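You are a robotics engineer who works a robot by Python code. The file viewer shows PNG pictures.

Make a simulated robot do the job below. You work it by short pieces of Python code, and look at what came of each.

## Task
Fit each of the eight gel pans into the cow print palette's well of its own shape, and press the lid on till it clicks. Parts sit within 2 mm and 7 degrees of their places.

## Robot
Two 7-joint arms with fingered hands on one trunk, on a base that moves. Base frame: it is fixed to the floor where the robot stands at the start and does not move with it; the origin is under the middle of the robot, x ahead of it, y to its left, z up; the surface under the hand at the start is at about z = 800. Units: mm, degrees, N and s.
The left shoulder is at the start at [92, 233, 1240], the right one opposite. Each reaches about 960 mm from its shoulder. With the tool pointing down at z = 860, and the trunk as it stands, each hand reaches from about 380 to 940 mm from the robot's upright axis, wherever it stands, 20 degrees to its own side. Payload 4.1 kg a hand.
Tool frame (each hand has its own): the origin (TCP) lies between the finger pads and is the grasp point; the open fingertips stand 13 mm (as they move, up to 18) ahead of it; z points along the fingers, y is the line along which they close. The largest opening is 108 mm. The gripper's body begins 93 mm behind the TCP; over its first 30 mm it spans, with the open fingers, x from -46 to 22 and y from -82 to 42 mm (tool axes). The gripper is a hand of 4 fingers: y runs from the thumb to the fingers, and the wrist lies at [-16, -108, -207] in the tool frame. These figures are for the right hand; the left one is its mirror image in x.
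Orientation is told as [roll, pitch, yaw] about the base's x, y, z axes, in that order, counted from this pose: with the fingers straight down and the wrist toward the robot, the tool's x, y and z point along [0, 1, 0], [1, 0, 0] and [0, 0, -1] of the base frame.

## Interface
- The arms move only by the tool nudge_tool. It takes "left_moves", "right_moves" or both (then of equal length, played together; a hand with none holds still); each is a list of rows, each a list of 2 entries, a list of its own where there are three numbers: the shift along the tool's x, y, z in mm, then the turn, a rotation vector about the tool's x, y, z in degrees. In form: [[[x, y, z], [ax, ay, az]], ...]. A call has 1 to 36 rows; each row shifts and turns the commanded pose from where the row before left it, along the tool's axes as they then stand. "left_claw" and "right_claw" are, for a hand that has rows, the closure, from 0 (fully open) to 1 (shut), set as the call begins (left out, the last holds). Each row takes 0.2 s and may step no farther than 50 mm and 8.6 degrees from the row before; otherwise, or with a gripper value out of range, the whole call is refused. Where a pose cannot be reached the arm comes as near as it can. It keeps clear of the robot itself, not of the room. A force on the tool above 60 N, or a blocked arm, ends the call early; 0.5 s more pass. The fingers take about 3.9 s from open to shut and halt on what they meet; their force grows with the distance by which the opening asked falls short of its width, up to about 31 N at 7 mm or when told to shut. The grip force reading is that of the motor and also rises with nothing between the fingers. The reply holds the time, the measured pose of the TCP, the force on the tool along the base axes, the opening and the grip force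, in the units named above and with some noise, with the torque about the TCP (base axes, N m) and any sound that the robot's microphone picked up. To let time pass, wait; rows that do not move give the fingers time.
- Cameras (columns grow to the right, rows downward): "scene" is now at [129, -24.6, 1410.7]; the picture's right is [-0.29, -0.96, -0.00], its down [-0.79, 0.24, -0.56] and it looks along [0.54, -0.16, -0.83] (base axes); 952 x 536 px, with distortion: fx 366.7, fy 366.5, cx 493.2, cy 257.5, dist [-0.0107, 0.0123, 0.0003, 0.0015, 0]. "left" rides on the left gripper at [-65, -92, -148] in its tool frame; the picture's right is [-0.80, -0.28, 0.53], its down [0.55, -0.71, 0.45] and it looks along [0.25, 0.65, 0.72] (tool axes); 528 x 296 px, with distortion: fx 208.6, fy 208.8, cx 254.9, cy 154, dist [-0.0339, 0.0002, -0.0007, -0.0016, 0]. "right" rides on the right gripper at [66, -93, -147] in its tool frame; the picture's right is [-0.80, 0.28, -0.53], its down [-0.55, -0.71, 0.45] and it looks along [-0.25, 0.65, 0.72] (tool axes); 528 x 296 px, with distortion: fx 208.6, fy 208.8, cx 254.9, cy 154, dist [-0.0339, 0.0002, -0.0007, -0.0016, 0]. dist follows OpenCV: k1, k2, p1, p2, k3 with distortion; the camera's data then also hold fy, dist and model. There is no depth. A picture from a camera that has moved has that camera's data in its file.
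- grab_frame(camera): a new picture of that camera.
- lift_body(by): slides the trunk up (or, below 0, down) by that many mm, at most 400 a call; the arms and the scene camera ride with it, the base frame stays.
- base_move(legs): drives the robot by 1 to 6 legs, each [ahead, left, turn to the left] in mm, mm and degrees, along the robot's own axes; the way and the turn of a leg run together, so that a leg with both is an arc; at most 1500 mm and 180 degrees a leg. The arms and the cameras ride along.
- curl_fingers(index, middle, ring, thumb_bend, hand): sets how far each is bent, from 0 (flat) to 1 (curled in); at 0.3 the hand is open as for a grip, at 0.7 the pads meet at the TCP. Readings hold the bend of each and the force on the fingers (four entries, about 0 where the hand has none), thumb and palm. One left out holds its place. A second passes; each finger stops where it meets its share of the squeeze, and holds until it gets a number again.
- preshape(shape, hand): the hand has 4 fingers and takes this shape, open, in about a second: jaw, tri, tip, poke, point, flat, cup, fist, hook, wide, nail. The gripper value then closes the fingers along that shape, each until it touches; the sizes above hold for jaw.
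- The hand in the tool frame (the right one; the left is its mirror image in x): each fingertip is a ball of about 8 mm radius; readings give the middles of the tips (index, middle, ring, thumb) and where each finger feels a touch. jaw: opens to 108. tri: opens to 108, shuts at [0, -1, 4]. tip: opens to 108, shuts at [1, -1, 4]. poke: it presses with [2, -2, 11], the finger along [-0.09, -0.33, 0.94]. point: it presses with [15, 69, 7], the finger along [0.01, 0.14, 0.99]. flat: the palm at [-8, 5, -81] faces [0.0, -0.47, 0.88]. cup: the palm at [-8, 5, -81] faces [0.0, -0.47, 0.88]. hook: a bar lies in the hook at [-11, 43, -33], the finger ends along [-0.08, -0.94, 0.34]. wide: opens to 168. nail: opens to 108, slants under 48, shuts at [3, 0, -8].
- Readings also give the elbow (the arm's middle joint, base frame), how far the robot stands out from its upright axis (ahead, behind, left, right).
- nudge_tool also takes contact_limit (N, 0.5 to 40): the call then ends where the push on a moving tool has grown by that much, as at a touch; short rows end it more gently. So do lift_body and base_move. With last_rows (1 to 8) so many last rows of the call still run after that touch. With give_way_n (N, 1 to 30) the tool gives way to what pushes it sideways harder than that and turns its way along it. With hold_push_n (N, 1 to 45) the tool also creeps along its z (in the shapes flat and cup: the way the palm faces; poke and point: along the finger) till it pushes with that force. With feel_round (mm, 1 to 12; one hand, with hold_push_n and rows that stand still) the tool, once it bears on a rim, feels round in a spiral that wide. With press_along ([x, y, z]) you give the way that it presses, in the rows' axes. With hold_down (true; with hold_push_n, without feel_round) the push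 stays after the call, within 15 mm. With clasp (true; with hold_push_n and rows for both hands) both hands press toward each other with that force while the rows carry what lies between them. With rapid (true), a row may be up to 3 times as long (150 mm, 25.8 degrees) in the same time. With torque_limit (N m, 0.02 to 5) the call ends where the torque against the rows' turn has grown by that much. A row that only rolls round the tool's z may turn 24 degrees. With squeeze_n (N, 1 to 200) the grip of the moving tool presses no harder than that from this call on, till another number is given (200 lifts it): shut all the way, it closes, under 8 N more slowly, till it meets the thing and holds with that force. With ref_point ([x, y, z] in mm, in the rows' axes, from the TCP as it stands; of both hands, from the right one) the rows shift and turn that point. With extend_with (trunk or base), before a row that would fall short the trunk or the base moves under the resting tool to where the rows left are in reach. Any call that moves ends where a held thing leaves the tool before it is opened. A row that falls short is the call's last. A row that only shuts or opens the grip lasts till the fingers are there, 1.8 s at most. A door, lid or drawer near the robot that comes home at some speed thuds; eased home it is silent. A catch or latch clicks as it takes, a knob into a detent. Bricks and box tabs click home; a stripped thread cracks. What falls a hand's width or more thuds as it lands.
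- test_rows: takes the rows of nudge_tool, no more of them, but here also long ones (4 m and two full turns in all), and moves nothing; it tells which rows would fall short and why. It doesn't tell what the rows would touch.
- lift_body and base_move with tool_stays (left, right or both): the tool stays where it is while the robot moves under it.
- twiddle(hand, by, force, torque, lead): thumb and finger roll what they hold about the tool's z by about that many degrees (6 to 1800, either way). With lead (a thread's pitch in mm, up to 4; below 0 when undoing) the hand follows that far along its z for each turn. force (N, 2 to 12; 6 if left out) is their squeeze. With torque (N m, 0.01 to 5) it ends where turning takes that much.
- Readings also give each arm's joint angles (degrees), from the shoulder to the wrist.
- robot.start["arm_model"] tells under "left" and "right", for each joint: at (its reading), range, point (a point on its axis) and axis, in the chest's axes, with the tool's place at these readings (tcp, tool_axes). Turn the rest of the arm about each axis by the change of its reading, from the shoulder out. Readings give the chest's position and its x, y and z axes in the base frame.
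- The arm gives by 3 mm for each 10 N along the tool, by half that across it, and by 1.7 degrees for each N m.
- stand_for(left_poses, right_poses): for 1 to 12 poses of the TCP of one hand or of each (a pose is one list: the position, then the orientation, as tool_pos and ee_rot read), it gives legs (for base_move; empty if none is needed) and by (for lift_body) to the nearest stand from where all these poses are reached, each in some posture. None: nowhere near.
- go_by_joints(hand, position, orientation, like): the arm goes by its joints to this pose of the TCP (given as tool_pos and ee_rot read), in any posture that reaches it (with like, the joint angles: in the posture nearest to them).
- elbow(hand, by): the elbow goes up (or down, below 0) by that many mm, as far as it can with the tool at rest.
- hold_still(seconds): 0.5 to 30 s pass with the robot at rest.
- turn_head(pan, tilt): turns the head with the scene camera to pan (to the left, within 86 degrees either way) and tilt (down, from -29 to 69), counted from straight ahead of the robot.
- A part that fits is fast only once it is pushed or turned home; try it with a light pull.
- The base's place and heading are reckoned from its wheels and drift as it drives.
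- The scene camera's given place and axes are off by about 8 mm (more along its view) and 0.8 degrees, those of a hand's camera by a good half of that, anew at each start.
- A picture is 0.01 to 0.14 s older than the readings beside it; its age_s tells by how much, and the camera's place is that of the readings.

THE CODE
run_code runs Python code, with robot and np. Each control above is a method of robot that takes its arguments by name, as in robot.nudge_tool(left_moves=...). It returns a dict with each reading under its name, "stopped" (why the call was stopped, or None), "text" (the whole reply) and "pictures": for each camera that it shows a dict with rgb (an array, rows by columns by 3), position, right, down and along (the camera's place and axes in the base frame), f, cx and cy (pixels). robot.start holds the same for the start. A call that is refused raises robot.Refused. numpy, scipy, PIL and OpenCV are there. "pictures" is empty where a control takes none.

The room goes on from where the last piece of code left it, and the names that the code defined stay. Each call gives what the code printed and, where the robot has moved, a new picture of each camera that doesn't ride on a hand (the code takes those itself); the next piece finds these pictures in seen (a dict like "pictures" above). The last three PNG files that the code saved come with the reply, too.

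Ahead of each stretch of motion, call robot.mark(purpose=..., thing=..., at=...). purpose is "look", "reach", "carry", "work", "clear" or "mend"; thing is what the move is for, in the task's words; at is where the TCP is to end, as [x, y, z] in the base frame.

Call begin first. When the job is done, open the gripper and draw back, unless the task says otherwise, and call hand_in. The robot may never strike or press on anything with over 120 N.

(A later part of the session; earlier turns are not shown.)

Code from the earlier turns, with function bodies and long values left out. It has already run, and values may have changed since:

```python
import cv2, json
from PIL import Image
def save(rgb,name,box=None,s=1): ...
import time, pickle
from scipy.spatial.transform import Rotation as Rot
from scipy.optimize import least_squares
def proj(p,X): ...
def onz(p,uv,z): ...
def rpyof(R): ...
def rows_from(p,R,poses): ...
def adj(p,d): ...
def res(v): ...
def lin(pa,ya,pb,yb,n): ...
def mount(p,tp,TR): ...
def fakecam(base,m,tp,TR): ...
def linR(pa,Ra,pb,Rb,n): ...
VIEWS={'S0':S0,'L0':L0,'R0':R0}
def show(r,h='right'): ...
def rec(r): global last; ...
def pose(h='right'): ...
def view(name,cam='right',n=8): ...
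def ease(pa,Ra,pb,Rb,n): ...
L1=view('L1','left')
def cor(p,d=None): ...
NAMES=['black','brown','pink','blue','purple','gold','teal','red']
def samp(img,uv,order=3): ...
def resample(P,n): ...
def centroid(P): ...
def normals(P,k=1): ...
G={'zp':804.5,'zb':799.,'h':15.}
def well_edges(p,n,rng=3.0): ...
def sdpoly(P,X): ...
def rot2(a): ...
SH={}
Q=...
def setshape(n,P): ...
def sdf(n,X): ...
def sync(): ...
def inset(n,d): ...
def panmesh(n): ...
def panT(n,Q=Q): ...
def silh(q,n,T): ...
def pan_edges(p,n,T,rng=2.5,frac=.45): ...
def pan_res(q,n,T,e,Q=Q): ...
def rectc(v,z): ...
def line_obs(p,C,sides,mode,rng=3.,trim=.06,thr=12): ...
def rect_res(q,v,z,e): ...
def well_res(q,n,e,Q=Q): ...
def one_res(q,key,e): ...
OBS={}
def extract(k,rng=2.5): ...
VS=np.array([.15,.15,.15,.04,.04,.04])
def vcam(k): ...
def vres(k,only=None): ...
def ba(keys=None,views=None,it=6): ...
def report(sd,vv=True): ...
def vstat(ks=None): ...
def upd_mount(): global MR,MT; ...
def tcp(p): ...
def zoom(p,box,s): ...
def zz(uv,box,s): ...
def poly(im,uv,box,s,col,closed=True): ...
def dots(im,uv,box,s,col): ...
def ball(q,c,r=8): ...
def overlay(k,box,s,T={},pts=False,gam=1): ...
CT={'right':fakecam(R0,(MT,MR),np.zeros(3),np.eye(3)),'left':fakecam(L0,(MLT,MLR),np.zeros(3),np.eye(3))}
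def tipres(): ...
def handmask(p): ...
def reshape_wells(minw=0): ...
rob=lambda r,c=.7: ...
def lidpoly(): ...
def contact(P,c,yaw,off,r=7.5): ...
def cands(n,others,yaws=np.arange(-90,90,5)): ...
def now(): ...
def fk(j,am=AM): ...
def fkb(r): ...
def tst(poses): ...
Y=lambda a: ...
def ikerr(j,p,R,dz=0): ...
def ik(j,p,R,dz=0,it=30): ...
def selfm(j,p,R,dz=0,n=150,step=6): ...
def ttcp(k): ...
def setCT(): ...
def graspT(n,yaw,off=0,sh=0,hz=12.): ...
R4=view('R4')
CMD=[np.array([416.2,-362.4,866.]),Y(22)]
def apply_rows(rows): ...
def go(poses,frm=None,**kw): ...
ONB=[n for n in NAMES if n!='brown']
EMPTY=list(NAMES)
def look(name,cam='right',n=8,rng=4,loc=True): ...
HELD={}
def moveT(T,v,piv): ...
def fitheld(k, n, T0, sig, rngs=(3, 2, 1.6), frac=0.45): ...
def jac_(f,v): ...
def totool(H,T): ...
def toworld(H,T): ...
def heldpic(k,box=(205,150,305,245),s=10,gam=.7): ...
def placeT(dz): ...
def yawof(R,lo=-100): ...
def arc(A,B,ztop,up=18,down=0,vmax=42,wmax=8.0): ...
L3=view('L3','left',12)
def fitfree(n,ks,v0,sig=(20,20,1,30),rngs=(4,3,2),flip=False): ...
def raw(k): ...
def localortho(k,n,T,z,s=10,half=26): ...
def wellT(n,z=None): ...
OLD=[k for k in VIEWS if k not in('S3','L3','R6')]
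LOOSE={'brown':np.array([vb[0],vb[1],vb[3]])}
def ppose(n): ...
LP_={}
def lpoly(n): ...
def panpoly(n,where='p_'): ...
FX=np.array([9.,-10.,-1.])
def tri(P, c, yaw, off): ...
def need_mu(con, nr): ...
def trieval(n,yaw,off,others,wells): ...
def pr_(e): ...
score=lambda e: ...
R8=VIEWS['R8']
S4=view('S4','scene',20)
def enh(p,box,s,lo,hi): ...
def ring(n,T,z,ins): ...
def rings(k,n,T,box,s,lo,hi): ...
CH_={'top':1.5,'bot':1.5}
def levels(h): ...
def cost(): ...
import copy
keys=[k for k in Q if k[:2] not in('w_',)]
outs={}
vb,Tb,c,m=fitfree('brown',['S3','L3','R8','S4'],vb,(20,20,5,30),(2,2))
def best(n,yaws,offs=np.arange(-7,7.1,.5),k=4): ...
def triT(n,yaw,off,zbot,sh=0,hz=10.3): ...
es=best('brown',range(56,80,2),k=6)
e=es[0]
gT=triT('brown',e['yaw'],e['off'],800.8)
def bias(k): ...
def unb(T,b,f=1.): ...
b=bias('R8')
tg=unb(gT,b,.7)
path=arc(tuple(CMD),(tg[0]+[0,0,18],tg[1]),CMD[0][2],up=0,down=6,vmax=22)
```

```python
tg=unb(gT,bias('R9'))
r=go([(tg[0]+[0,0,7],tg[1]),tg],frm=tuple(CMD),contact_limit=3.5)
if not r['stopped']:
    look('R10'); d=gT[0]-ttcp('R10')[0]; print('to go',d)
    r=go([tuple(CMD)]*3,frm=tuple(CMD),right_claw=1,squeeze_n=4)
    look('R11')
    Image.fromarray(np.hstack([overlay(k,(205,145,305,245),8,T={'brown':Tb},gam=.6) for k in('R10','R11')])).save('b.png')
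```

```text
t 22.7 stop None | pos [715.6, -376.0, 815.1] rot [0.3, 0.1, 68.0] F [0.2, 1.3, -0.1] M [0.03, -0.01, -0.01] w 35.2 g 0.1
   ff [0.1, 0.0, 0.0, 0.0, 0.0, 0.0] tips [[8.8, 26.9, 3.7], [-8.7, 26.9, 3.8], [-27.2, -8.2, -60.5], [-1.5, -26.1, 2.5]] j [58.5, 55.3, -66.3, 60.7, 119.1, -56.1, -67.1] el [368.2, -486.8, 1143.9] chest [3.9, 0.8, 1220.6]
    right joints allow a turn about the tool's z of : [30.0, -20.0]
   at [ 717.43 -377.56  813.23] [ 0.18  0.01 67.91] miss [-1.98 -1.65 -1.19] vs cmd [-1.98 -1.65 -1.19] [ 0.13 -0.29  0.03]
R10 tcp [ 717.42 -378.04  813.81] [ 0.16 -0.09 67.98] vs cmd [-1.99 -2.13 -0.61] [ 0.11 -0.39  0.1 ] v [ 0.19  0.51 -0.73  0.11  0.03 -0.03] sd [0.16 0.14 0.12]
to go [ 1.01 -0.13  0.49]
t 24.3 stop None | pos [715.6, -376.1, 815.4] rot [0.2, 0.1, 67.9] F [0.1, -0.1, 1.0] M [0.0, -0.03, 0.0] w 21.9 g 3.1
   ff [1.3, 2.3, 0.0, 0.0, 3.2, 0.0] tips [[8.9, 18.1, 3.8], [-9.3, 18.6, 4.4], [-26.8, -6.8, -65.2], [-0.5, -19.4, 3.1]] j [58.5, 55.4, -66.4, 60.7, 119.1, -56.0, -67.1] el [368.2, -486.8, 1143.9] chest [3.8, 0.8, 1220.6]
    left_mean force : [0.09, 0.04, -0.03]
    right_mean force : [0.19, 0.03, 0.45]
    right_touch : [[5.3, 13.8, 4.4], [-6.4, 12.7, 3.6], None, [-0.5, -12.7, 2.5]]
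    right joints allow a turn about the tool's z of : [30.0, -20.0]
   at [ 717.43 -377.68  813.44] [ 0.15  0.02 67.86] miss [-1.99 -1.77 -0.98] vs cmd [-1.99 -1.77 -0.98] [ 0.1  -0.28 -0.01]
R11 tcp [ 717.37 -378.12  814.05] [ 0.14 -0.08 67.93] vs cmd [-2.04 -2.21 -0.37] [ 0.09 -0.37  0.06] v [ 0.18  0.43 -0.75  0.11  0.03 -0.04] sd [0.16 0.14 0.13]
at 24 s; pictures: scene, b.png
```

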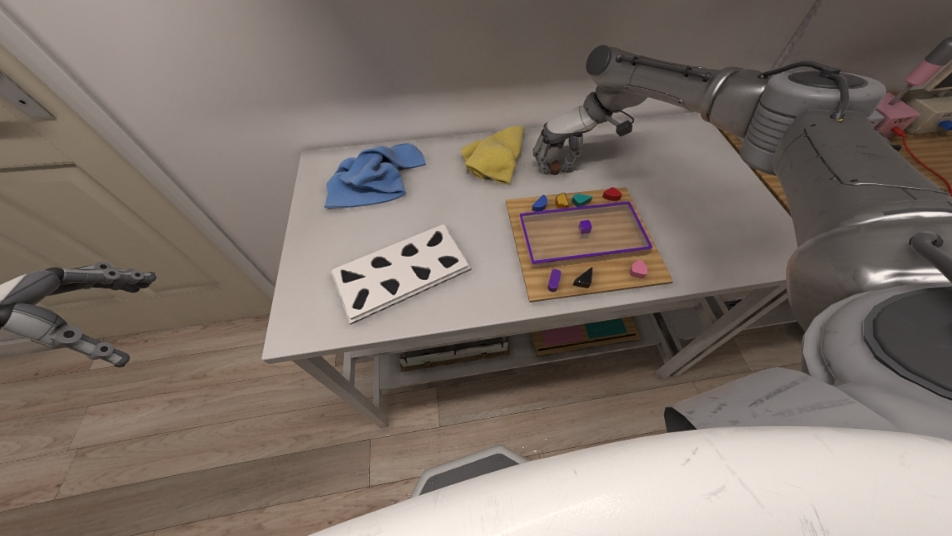

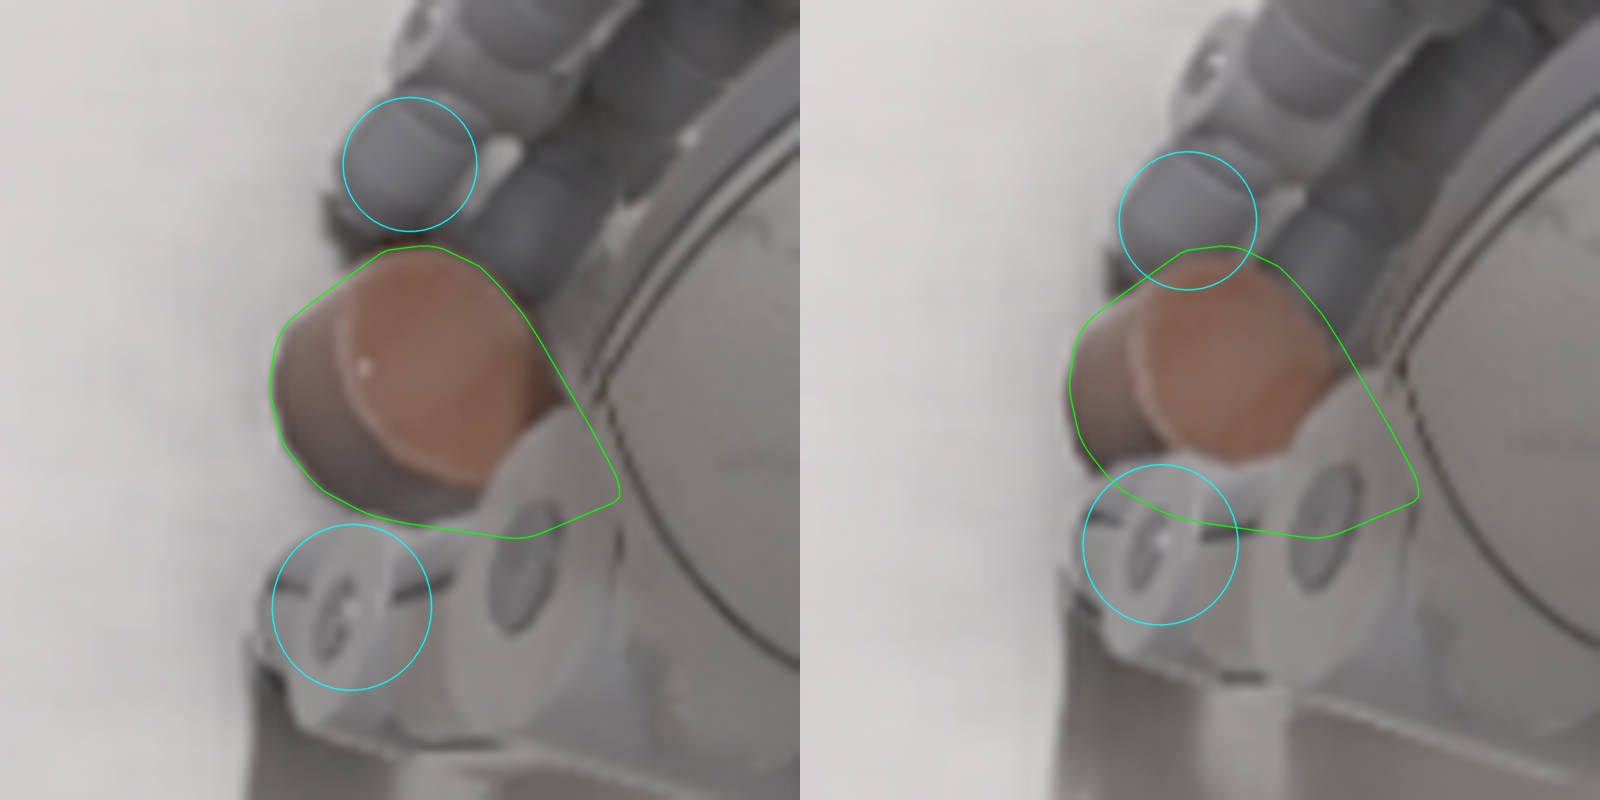

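```python
def thumbmask(s):
    tips=np.array(s['read']['right_fingertips']); u=proj(cor(CT['right']),tips[3]); m=np.zeros(s['rgb'].shape[:2],np.uint8); d=u-[250,213]
    P=np.array([(235,212),(237,205),(243,201),(252,200),(259,201.5),(264,200),(268,193),(274,189),(277,187),(277,170),(300,170),(300,250),(240,250)],float)
    P[:6]+=d; P[6:9]+=d*.55; cv2.fillPoly(m,[P.round().astype(np.int32)],1); return m
def fitheld(k,n,T0,sig,rngs=(3,2,1.6),frac=.45,ts=.5,init=None,mask=None):
    p=dict(CT['right']); s=VIEWS[k]; p.update(rgb=s['rgb'],f32=s['f32'],read=s['read']); p.pop('occ2',None); p.pop('_R',None)
    tips=np.array(s['read']['right_fingertips']); c=cor(p); p['occ']=thumbmask(s); p['f32']=255*(np.clip(s['f32'],0,255)/255)**.8*1.5
    if mask is not None: p['occ2']=mask
    tc=np.array([t for t in s['read'].get('right_touch',[]) if t is not None]); piv=np.array([0,0,3.5]); v=np.zeros(6) if init is None else np.array(init,float); sig=np.array(sig,float)
    tres=lambda T:(sdf(n,((tc-T[0])@T[1])[:,:2]/Q['sc'][0])*Q['sc'][0]+Q['cl'][0])
    for g in rngs:
        e=pan_edges(p,n,moveT(T0,v,piv),g,frac); sc=pan_res(c,n,moveT(T0,v,piv),e)[1]
        fn=lambda v:np.r_[rob(pan_res(c,n,moveT(T0,v,piv),e)[0]/sc/.6),tres(moveT(T0,v,piv))/ts,v/sig]
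        f=least_squares(fn,v,jac=lambda v:jac_(fn,v)); v=f.x
    T=moveT(T0,v,piv); sdv=np.sqrt(np.diag(np.linalg.inv(f.jac.T@f.jac))); s['he']=e
    print(k,n,'in hand: change',v,'sd',sdv,'pts',len(e),'mad',round(float(np.median(np.abs(pan_res(c,n,T,e)[0]/sc))),2),'touch',tres(T)); return T
vb,Tb,c,m=fitfree('brown',['S3','L3','R8','S4','R9','R10'],vb,(20,20,5,30),(2,2)); print(vb)
T=fitheld('R11','brown',totool(ttcp('R11'),Tb),[1.5,1.5,.25,.5,.5,4]); HELD.update(n='brown',T=T,T0=T); print(T[0])
robot.mark(purpose='carry',thing='brown gel pan',at=placeT(-3)[0].tolist())
r=go([(CMD[0]+[0,0,z],CMD[1]) for z in(2,5,9,12,14)],frm=tuple(CMD))
a=heldpic('R11',(205,145,305,245),8); look('R12'); HELD['T']=fitheld('R12','brown',HELD['T0'],[.6,.6,.4,1,2,3])
Image.fromarray(np.hstack([a,heldpic('R12',(205,145,305,245),8)])).save('b.png')
```

```text
[ 721.95 -378.62  800.     90.41]
R11 brown in hand: change [ 0.61 -1.    0.13  0.09 -0.23  4.15] sd [0.16 0.2  0.22 0.49 0.48 3.04] pts 56 mad 0.31 touch [0.94 0.35 0.36]
[-3.98 -0.1  14.16]
t 25.8 stop None | pos [718.3, -377.1, 829.3] rot [0.2, 0.1, 67.9] F [0.0, -0.1, 0.0] M [0.0, 0.03, 0.02] w 20.6 g 3.6
   ff [1.5, 2.4, 0.0, 0.1, 3.8, 0.0] tips [[9.8, 17.6, 4.2], [-9.3, 18.6, 4.4], [-26.7, -6.2, -66.3], [-0.5, -19.4, 3.1]] j [59.2, 56.3, -66.1, 62.0, 118.9, -56.7, -65.9] el [366.1, -491.3, 1151.5] chest [3.8, 0.8, 1220.6]
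    right_touch : [[5.3, 11.8, 4.3], [-8.0, 13.2, 3.9], None, [0.4, -11.7, 2.3]]
    right joints allow a turn about the tool's z of : [30.0, -20.0]
   at [ 718.03 -376.11  828.09] [ 0.12  0.07 67.88] miss [-1.38 -0.2  -0.33] vs cmd [-1.38 -0.2  -0.33] [ 0.07 -0.23  0.  ]
R12 tcp [ 718.37 -376.64  826.89] [ 0.03  0.18 67.7 ] vs cmd [-1.04 -0.72 -1.53] [-0.02 -0.11 -0.17] v [-0.58  0.41  0.89 -0.21  0.09  0.03] sd [0.19 0.17 0.16]
R12 brown in hand: change [-0.15  0.07  0.5   0.51 -1.92 -0.9 ] sd [0.17 0.21 0.29 0.95 1.35 2.41] pts 55 mad 0.29 touch [-0.84  1.32 -0.52]
at 26 s; pictures: scene, b.png
```

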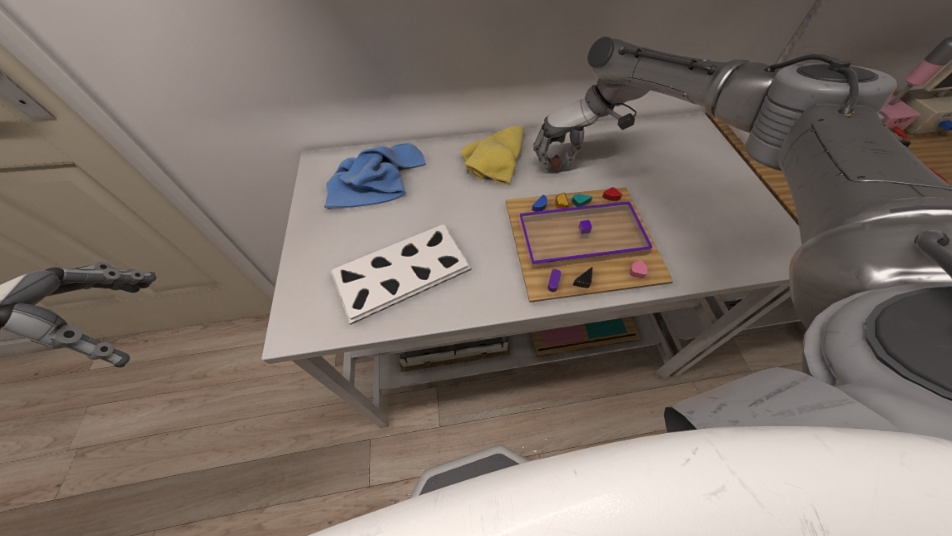

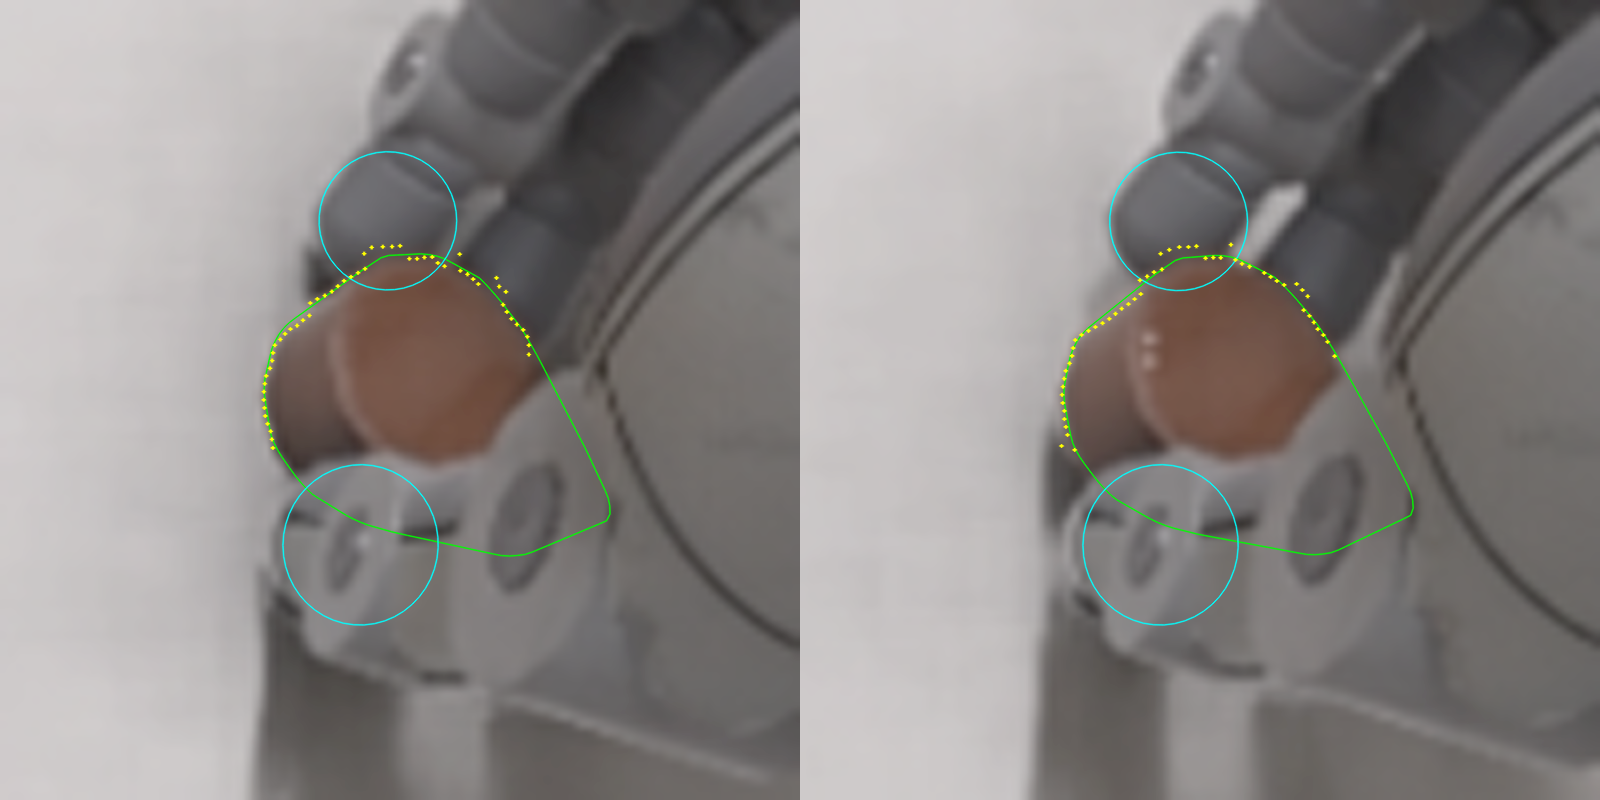

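```python
r=rec(robot.hold_still(seconds=1)); show(r)
if abs(r['right_fingertips'][0][0]-9.8)<.8:
    r=rec(robot.hold_still(seconds=1.5)); show(r)
look('R13'); HELD['T']=fitheld('R13','brown',HELD['T0'],[.6,.6,.4,1,2,3],ts=1.)
Image.fromarray(np.hstack([heldpic(k,(205,145,305,245),8) for k in('R12','R13')])).save('b.png')
```

```text
t 26.8 stop None | pos [718.1, -377.2, 829.0] rot [0.3, 0.1, 67.9] F [-0.3, -0.6, -0.5] M [0.01, 0.0, 0.01] w 20.1 g 3.8
   ff [1.7, 2.7, 0.1, 0.0, 4.1, 0.0] tips [[9.7, 16.7, 4.2], [-8.6, 17.6, 4.2], [-26.5, -5.4, -67.5], [-0.5, -19.4, 3.1]] j [59.2, 56.3, -66.1, 61.9, 118.9, -56.7, -65.9] el [366.1, -491.3, 1151.5] chest [3.8, 0.8, 1220.6]
    left_mean force : [-0.37, 0.03, 0.23]
    right_mean force : [-0.13, -0.1, -0.01]
    right_touch : [[4.7, 11.3, 4.3], [-6.3, 13.3, 3.9], None, [-0.1, -13.2, 2.9]]
t 28.3 stop None | pos [718.2, -377.2, 829.1] rot [0.2, 0.1, 67.9] F [0.2, 0.0, 0.3] M [0.01, 0.03, 0.02] w 21.9 g 3.9
   ff [1.8, 2.5, 0.1, 0.0, 3.8, 0.0] tips [[9.7, 16.7, 4.2], [-9.3, 18.5, 3.7], [-26.5, -5.4, -67.5], [-0.5, -19.4, 3.1]] j [59.2, 56.3, -66.1, 61.9, 118.9, -56.7, -65.9] el [366.1, -491.3, 1151.5] chest [3.8, 0.8, 1220.6]
    left_mean force : [-0.04, -0.02, -0.14]
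    right_mean force : [-0.03, 0.14, -0.01]
    right_touch : [[5.6, 11.8, 4.2], [-7.0, 13.0, 4.2], None, [0.1, -13.3, 2.9]]
R13 tcp [ 718.32 -376.82  826.76] [ 0.05  0.18 67.7 ] vs cmd [-1.09 -0.9  -1.66] [ 0.   -0.11 -0.17] v [-0.51  0.45  0.77 -0.21  0.08  0.02] sd [0.19 0.17 0.16]
R13 brown in hand: change [ 0.08 -0.38  0.09  0.13 -2.37 -0.16] sd [0.17 0.26 0.33 0.95 1.25 2.38] pts 56 mad 0.25 touch [-0.39  1.26  0.6 ]
at 28 s; pictures: scene, b.png
```

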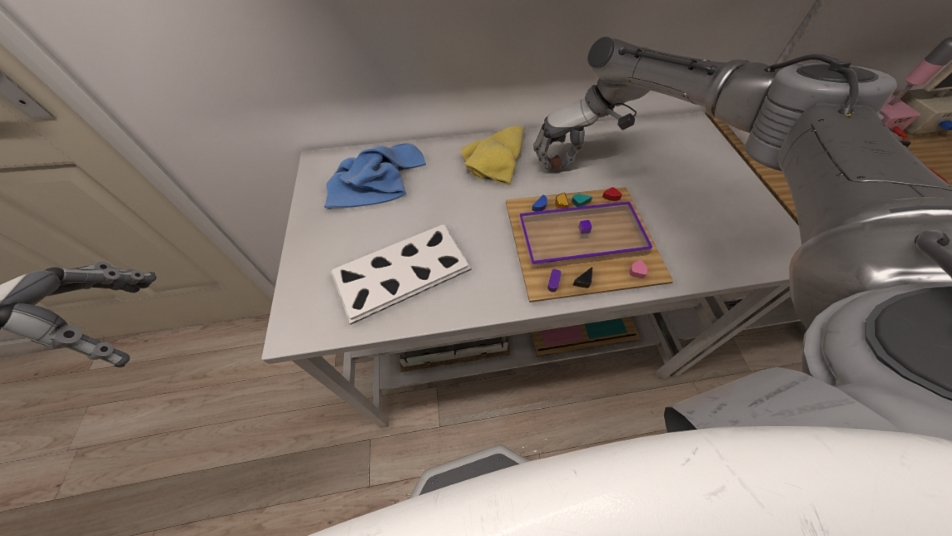

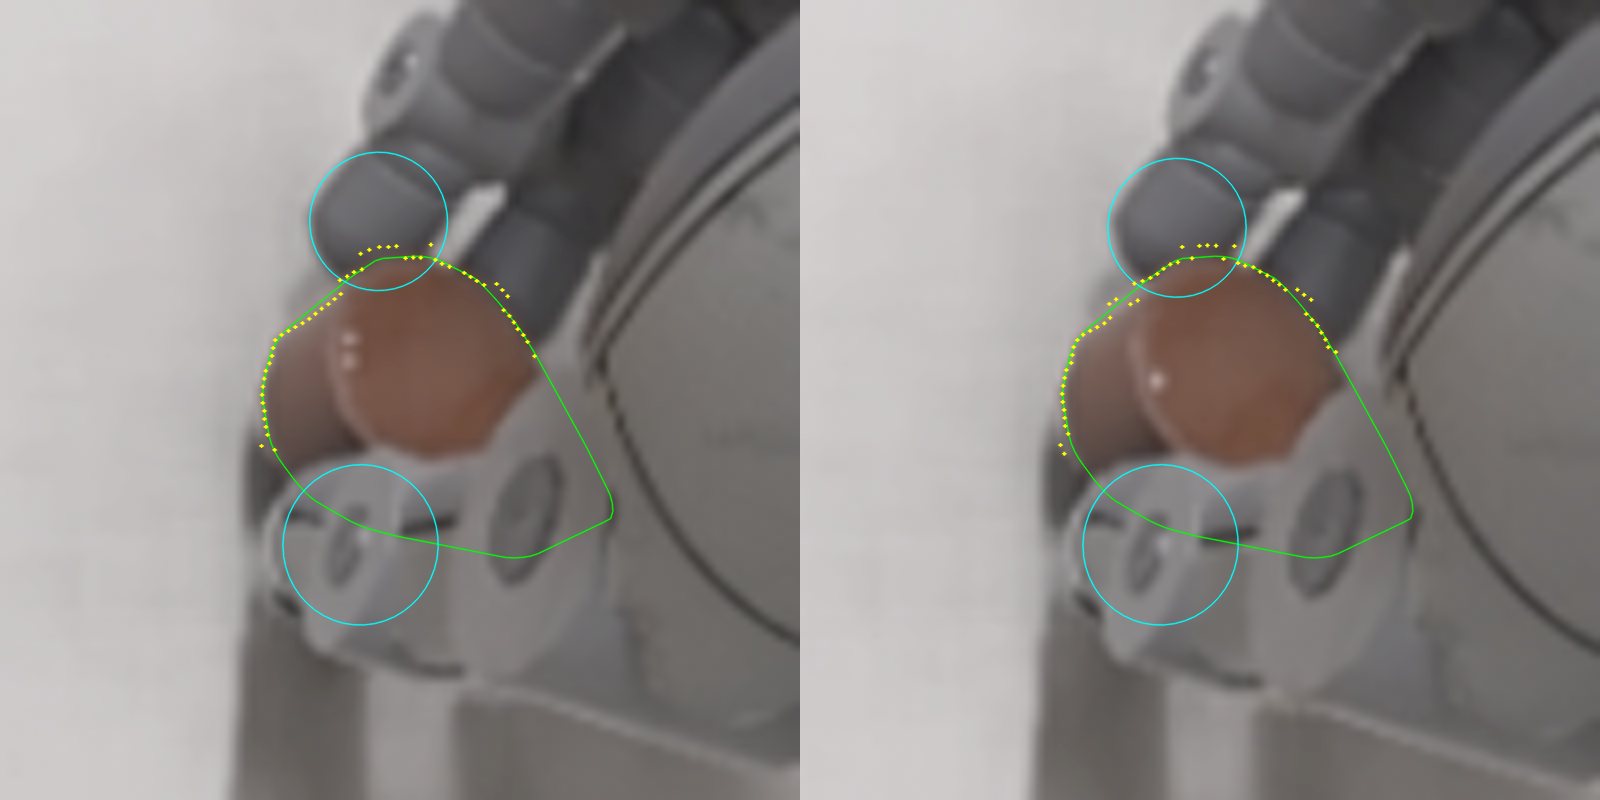

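```python
def level(T):
    # keep the hand upright; only its yaw follows the pan
    return T
tg=placeT(10); print(tg[0],rpyof(tg[1])); path=arc(tuple(CMD),tg,864,up=8,down=6,vmax=36); print(len(path)); bad=tst(path); print(bad)
if not bad:
    r=go(path,frm=tuple(CMD))
    look('R14'); HELD['T']=fitheld('R14','brown',HELD['T0'],[.6,.6,.4,1,2,3],ts=1.)
    Image.fromarray(heldpic('R14')).save('b.png'); Image.fromarray(overlay('R14',(0,0,528,296),3)).save('r.png')
```

```text
[570.25  55.34 837.02] [  2.73  -0.31 -18.2 ]
18
None
t 32.9 stop None | pos [568.5, 51.8, 839.6] rot [2.8, -0.3, -18.2] F [0.1, -0.3, -0.4] M [-0.02, 0.03, -0.02] w 20.2 g 3.9
   ff [1.5, 2.3, 0.1, 0.0, 3.9, 0.0] tips [[10.2, 17.1, 4.5], [-9.3, 18.5, 3.7], [-26.5, -5.4, -67.5], [-0.5, -19.4, 3.1]] j [56.3, 18.8, -79.0, 106.4, 21.4, -102.4, 111.5] el [413.0, -275.8, 1024.6] chest [3.3, 3.7, 1220.1]
    right_touch : [[5.8, 12.6, 4.1], [-7.4, 12.9, 2.9], None, [0.3, -11.5, 3.5]]
    right joints allow a turn about the tool's z of : [60.0, -100.0]
   at [568.    51.12 839.06] [  2.8   -0.18 -18.06] miss [-2.25 -4.23  2.04] vs cmd [-2.25 -4.23  2.04] [0.08 0.13 0.14]
R14 tcp [571.72  49.58 838.1 ] [  2.82  -0.3  -18.12] vs cmd [ 1.47 -5.77  1.08] [0.1  0.01 0.07] v [ 0.7  -1.98  3.35  0.07  0.08  0.09] sd [0.18 0.18 0.18]
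R14 brown in hand: change [ 0.44 -0.32  0.37 -0.04 -1.07  0.29] sd [0.16 0.25 0.33 0.95 1.38 2.35] pts 54 mad 0.17 touch [ 0.17  1.46 -1.15]
at 33 s; pictures: scene, b.png, r.png
```

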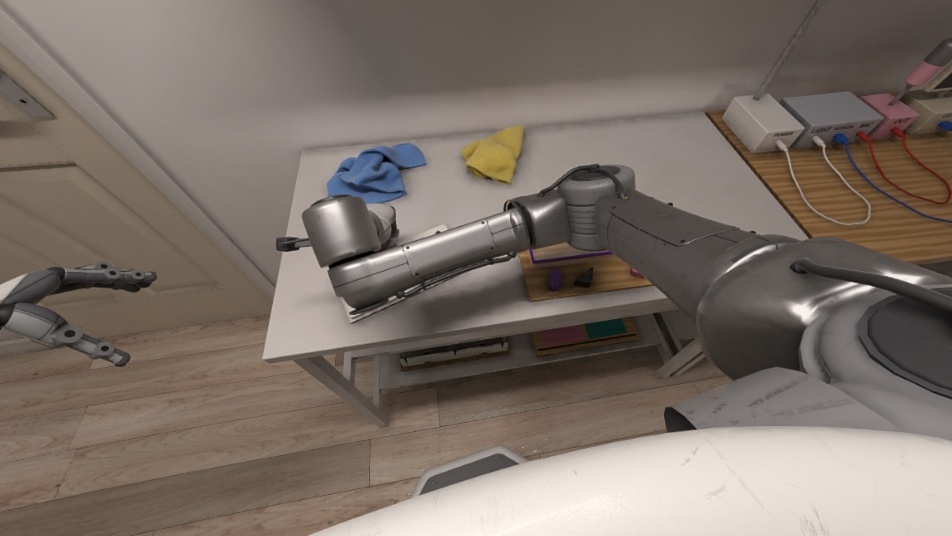

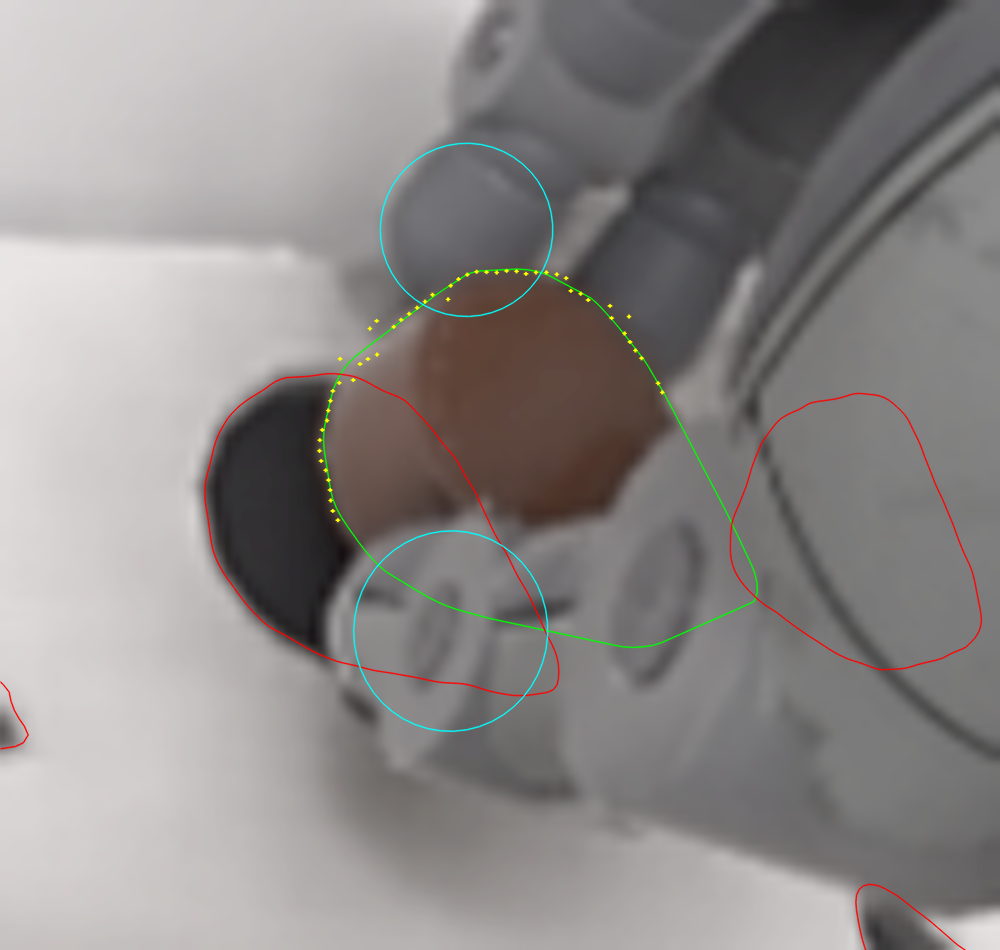

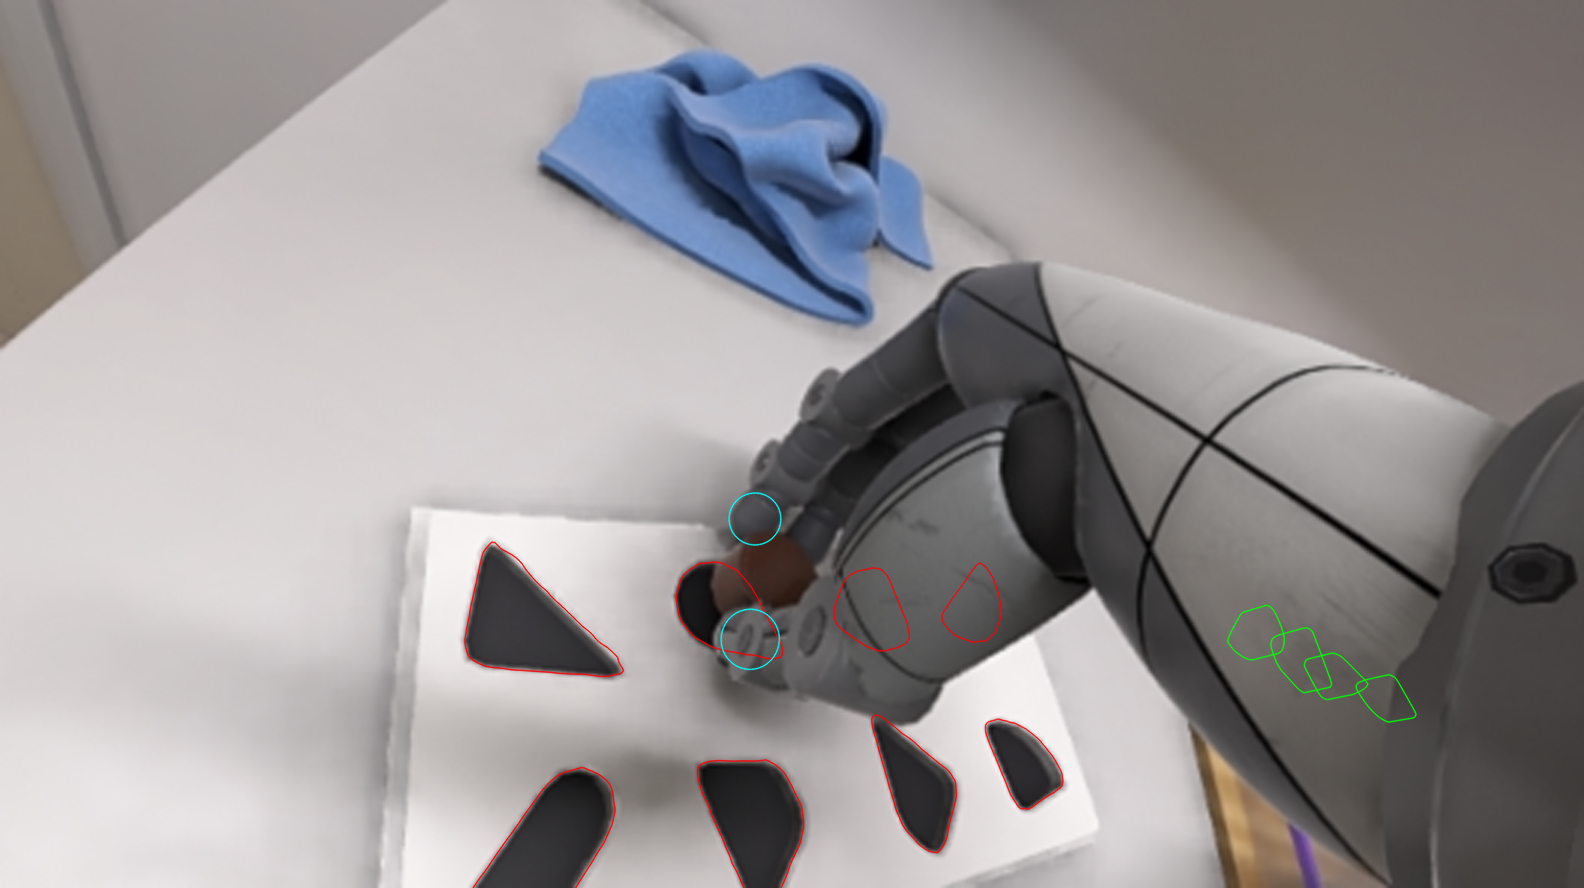

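```python
VS[:]=[1.3,1.3,1.3,.08,.08,.08]
R14=VIEWS['R14']; L4=look('L4','left',12)
# palette top rectangle
c=[onz(vcam('R14'),[430/3,509/3],G['zp']),onz(vcam('R8'),[613/3,131/3],G['zp']),onz(vcam('R8'),[364/3,34/3],G['zp'])]; print(c)
ctr=(c[0]+c[2])/2; d=c[1]-c[2]; Q['pal']=np.array([ctr[0],ctr[1],np.degrees(np.arctan2(d[1],d[0])),np.linalg.norm(d),np.linalg.norm(c[0]-c[1])]); print(Q['pal'])
_extract=extract
def extract(k,rng=2.5):
    _extract(k,rng); p=VIEWS[k]; q=vcam(k)
def extract(k,rng=2.5):
    p0_=VIEWS[k]; p0_.setdefault('wells',list(NAMES)); p0_.setdefault('pans',list(NAMES)); Q.setdefault('v_'+k,np.zeros(6))
    if 'g' not in p0_: p0_['g']=cv2.cvtColor(p0_['f32'],cv2.COLOR_RGB2GRAY)
    q=vcam(k); o={}
    m=np.zeros(p0_['rgb'].shape[:2],np.uint8); v=Q['lid'].copy(); v[3:5]+=10; C=resample(rectc(v,v[5]),80)
    okc=((C-q['position'])@q['along'])/np.linalg.norm(C-q['position'],axis=1)>.4
    if okc.sum()>3 and p0_.get('lidhome',True): cv2.fillPoly(m,[proj(q,C[okc]).round().astype(np.int32)],1)
    p0_['occ2']=m; p=raw(k)
    for n in p['wells']: o['w_'+n]=well_edges(p,n,max(3,rng))
    for n in p['pans']: o['p_'+n]=pan_edges(p,n,panT(n),rng)
    if p.get('lidhome',True): o['lid']=line_obs(p,rectc(Q['lid'],Q['lid'][5]),range(4),'purple',rng+6)
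    far=lambda C:[s for s in range(4) if ((C[s]+C[(s+1)%4])/2-C.mean(0))@(q['position']-C[s])<0]
    C=rectc(Q['board'],G['zb']); o['board']=line_obs(p,C,far(C),'wood',rng+1.5)
    C=rectc(Q['pal'],G['zp']); sides=[]
    for s in range(4):
        nn=(C[s]+C[(s+1)%4])/2-C.mean(0); nn/=np.linalg.norm(nn); t=nn@(q['position']-C[s])/(q['position'][2]-G['zp'])
        if t<-.75 or t>.55: sides.append(s)
    if p.get('pal',True): o['pal']=line_obs(p,C,sides,'fall',min(rng,2.2),thr=10)
    OBS[k]={a:(e,one_res(q,a,e)[1]) for a,e in o.items() if e is not None}
save(L4['rgb'],'l.png',(340,60,528,220),7)
VIEWS.pop('L4'); OBS.pop('L4'); vL4=Q.pop('v_L4')
t0=time.time()
for _ in range(3):
    for k in VIEWS: extract(k,2.2)
    sd=ba(it=4); reshape_wells()
report(sd); vstat(['R14','R8']); print(time.time()-t0,tipres())
save(R14['rgb'],'a.png',(125,160,375,296),6)
```

```text
[array([579.81, 141.48, 812.75]), array([624.06, -86.39, 812.75]), array([ 512.94, -108.02,  812.75])]
[546.38  16.73  11.02 113.2  232.12]
scene [-1.94  8.1  13.61  0.69  1.46  0.61] ± [0.96 0.8  1.28 0.05 0.06 0.06]
left [-0.31 -3.02  1.01 -0.14  0.45  0.17] ± [0.55 0.5  1.11 0.07 0.07 0.06]
right [-2.4   3.61  3.95 -0.37  0.23  0.31] ± [0.31 0.31 0.83 0.04 0.04 0.05]
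zp [810.92] ± [0.69]
zb [804.71] ± [0.7]
h [17.52] ± [0.08]
cl [0.64] ± [0.03]
sc [1.] ± [0.]
eb_scene [0.17] ± [0.02]
eb_left [0.19] ± [0.02]
eb_right [0.27] ± [0.02]
w_black [557.49 110.75  -0.77] ± [0.58 0.52 0.15]
w_brown [571.59  52.87   0.06] ± [0.56 0.48 0.36]
w_pink [582.91  -5.85  -0.05] ± [0.53 0.44 0.55]
w_blue [594.57 -60.96  -0.21] ± [0.52 0.41 0.32]
w_purple [502.81  97.29  -0.51] ± [0.58 0.51 0.21]
w_gold [513.85  41.54  -0.5 ] ± [0.55 0.47 0.27]
w_teal [525.58 -18.11  -0.42] ± [0.53 0.43 0.24]
w_red [535.63 -72.09   0.01] ± [0.51 0.4  0.26]
p_black [ 416.69 -305.05   55.25] ± [0.55 0.42 0.19]
p_brown [ 417.5  -360.02 -148.55] ± [0.57 0.45 0.41]
p_pink [ 404.3  -412.79 -146.56] ± [0.6  0.49 0.64]
p_blue [ 618.79 -298.88  -12.82] ± [0.52 0.41 0.22]
p_purple [ 431.41 -249.36  173.74] ± [0.54 0.4  0.16]
p_gold [ 611.27 -346.07  138.34] ± [0.53 0.43 0.19]
p_teal [ 602.72 -387.92 -137.09] ± [0.54 0.45 0.11]
p_red [ 597.43 -461.67  175.43] ± [0.6  0.52 0.73]
lid [ 514.35 -348.23   -9.15  120.14  236.    827.07] ± [0.53 0.42 0.07 0.17 0.31 0.69]
board [ 512.94 -351.     -9.26  254.94  279.6 ] ± [0.54 0.43 0.07 0.34 0.38]
v_S0 [-0.06 -0.21 -0.01 -0.03  0.01  0.  ] ± [0.78 0.75 0.61 0.05 0.05 0.04]
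v_L0 [ 0.82  0.16 -2.3   0.03  0.09 -0.08] ± [0.6  0.59 0.75 0.06 0.06 0.05]
v_R0 [-1.81  0.01 -1.39  0.05  0.02  0.04] ± [0.66 0.61 0.52 0.05 0.06 0.05]
v_R1 [-2.87 -1.33 -0.78  0.06 -0.05 -0.08] ± [0.5  0.47 0.42 0.05 0.05 0.03]
v_L1 [ 0.84 -1.71 -0.3   0.07  0.05 -0.01] ± [0.59 0.61 0.74 0.07 0.06 0.05]
v_S1 [ 0.12  0.06  0.09 -0.   -0.   -0.  ] ± [0.78 0.74 0.61 0.05 0.05 0.04]
v_R2 [-1.71 -1.79  0.43  0.03 -0.    0.08] ± [0.44 0.41 0.39 0.04 0.06 0.04]
v_L2 [-0.24 -3.31  1.53 -0.01 -0.05  0.05] ± [0.75 0.69 0.87 0.06 0.06 0.05]
v_S2 [-0.34  0.5   0.16  0.03  0.02  0.  ] ± [0.82 0.78 0.63 0.06 0.06 0.04]
v_R3 [-2.39 -2.13  0.79 -0.02 -0.   -0.01] ± [0.44 0.41 0.38 0.04 0.06 0.04]
v_R4 [-2.28 -2.62  1.24 -0.05 -0.    0.05] ± [0.43 0.43 0.38 0.05 0.06 0.05]
v_R5 [-1.1  -1.22 -0.1  -0.04 -0.01  0.03] ± [0.43 0.42 0.38 0.05 0.06 0.05]
v_R6 [ 1.32  2.32  0.7  -0.08 -0.05 -0.01] ± [0.49 0.59 0.48 0.06 0.06 0.06]
v_S3 [ 0.14  0.    0.07 -0.   -0.    0.01] ± [0.79 0.75 0.61 0.05 0.05 0.04]
v_L3 [-0.04 -3.16  1.56  0.01 -0.04  0.06] ± [0.75 0.68 0.87 0.06 0.06 0.05]
v_R7 [ 1.58  2.33  0.71 -0.12 -0.05 -0.03] ± [0.48 0.58 0.47 0.06 0.06 0.06]
v_R8 [ 1.17  1.44 -1.21 -0.04 -0.   -0.1 ] ± [0.4  0.42 0.39 0.04 0.05 0.04]
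v_S4 [0.   0.19 0.05 0.02 0.01 0.  ] ± [0.78 0.73 0.61 0.05 0.05 0.04]
v_R9 [-0.7   1.09  0.63  0.04 -0.01  0.02] ± [0.41 0.44 0.39 0.05 0.07 0.05]
v_R10 [ 0.4   0.57 -0.73  0.02  0.01 -0.03] ± [0.4  0.44 0.39 0.05 0.07 0.05]
v_R11 [ 0.38  0.49 -0.77  0.01  0.01 -0.03] ± [0.4  0.44 0.39 0.05 0.07 0.05]
v_R12 [ 0.98  2.8  -0.74  0.02  0.01 -0.02] ± [0.41 0.44 0.39 0.05 0.07 0.05]
v_R13 [ 0.97  2.85 -0.83  0.02  0.01 -0.01] ± [0.41 0.44 0.39 0.05 0.07 0.05]
v_R14 [-0.5  -3.93  3.24  0.08  0.04  0.13] ± [0.63 0.52 0.53 0.07 0.06 0.05]
pal [549.13  17.58  11.27 116.3  230.63] ± [0.54 0.46 0.08 0.2  0.37]
R14 [-0.5  -3.93  3.24  0.08  0.04  0.13] {'w_black': (153, 0.04), 'w_brown': (35, 0.09), 'w_purple': (74, 0.04), 'w_gold': (93, 0.04), 'w_teal': (73, 0.04), 'w_red': (84, 0.11), 'lid': (6, 0.45), 'pal': (21, 0.7)}
R8 [ 1.17  1.44 -1.21 -0.04 -0.   -0.1 ] {'w_pink': (28, 0.09), 'w_blue': (57, 0.07), 'w_red': (40, 0.26), 'p_blue': (116, 0.12), 'p_gold': (117, 0.24), 'p_teal': (164, 0.2), 'lid': (103, 0.16), 'board': (85, 0.12), 'pal': (38, 0.28)}
93.18591666221619 [ 1.52  0.11  0.44 -0.36  0.76 -1.39  0.5   1.17 -0.91  0.57 -0.33  2.07 -0.47  0.79]
at 33 s; pictures: l.png, a.png
```

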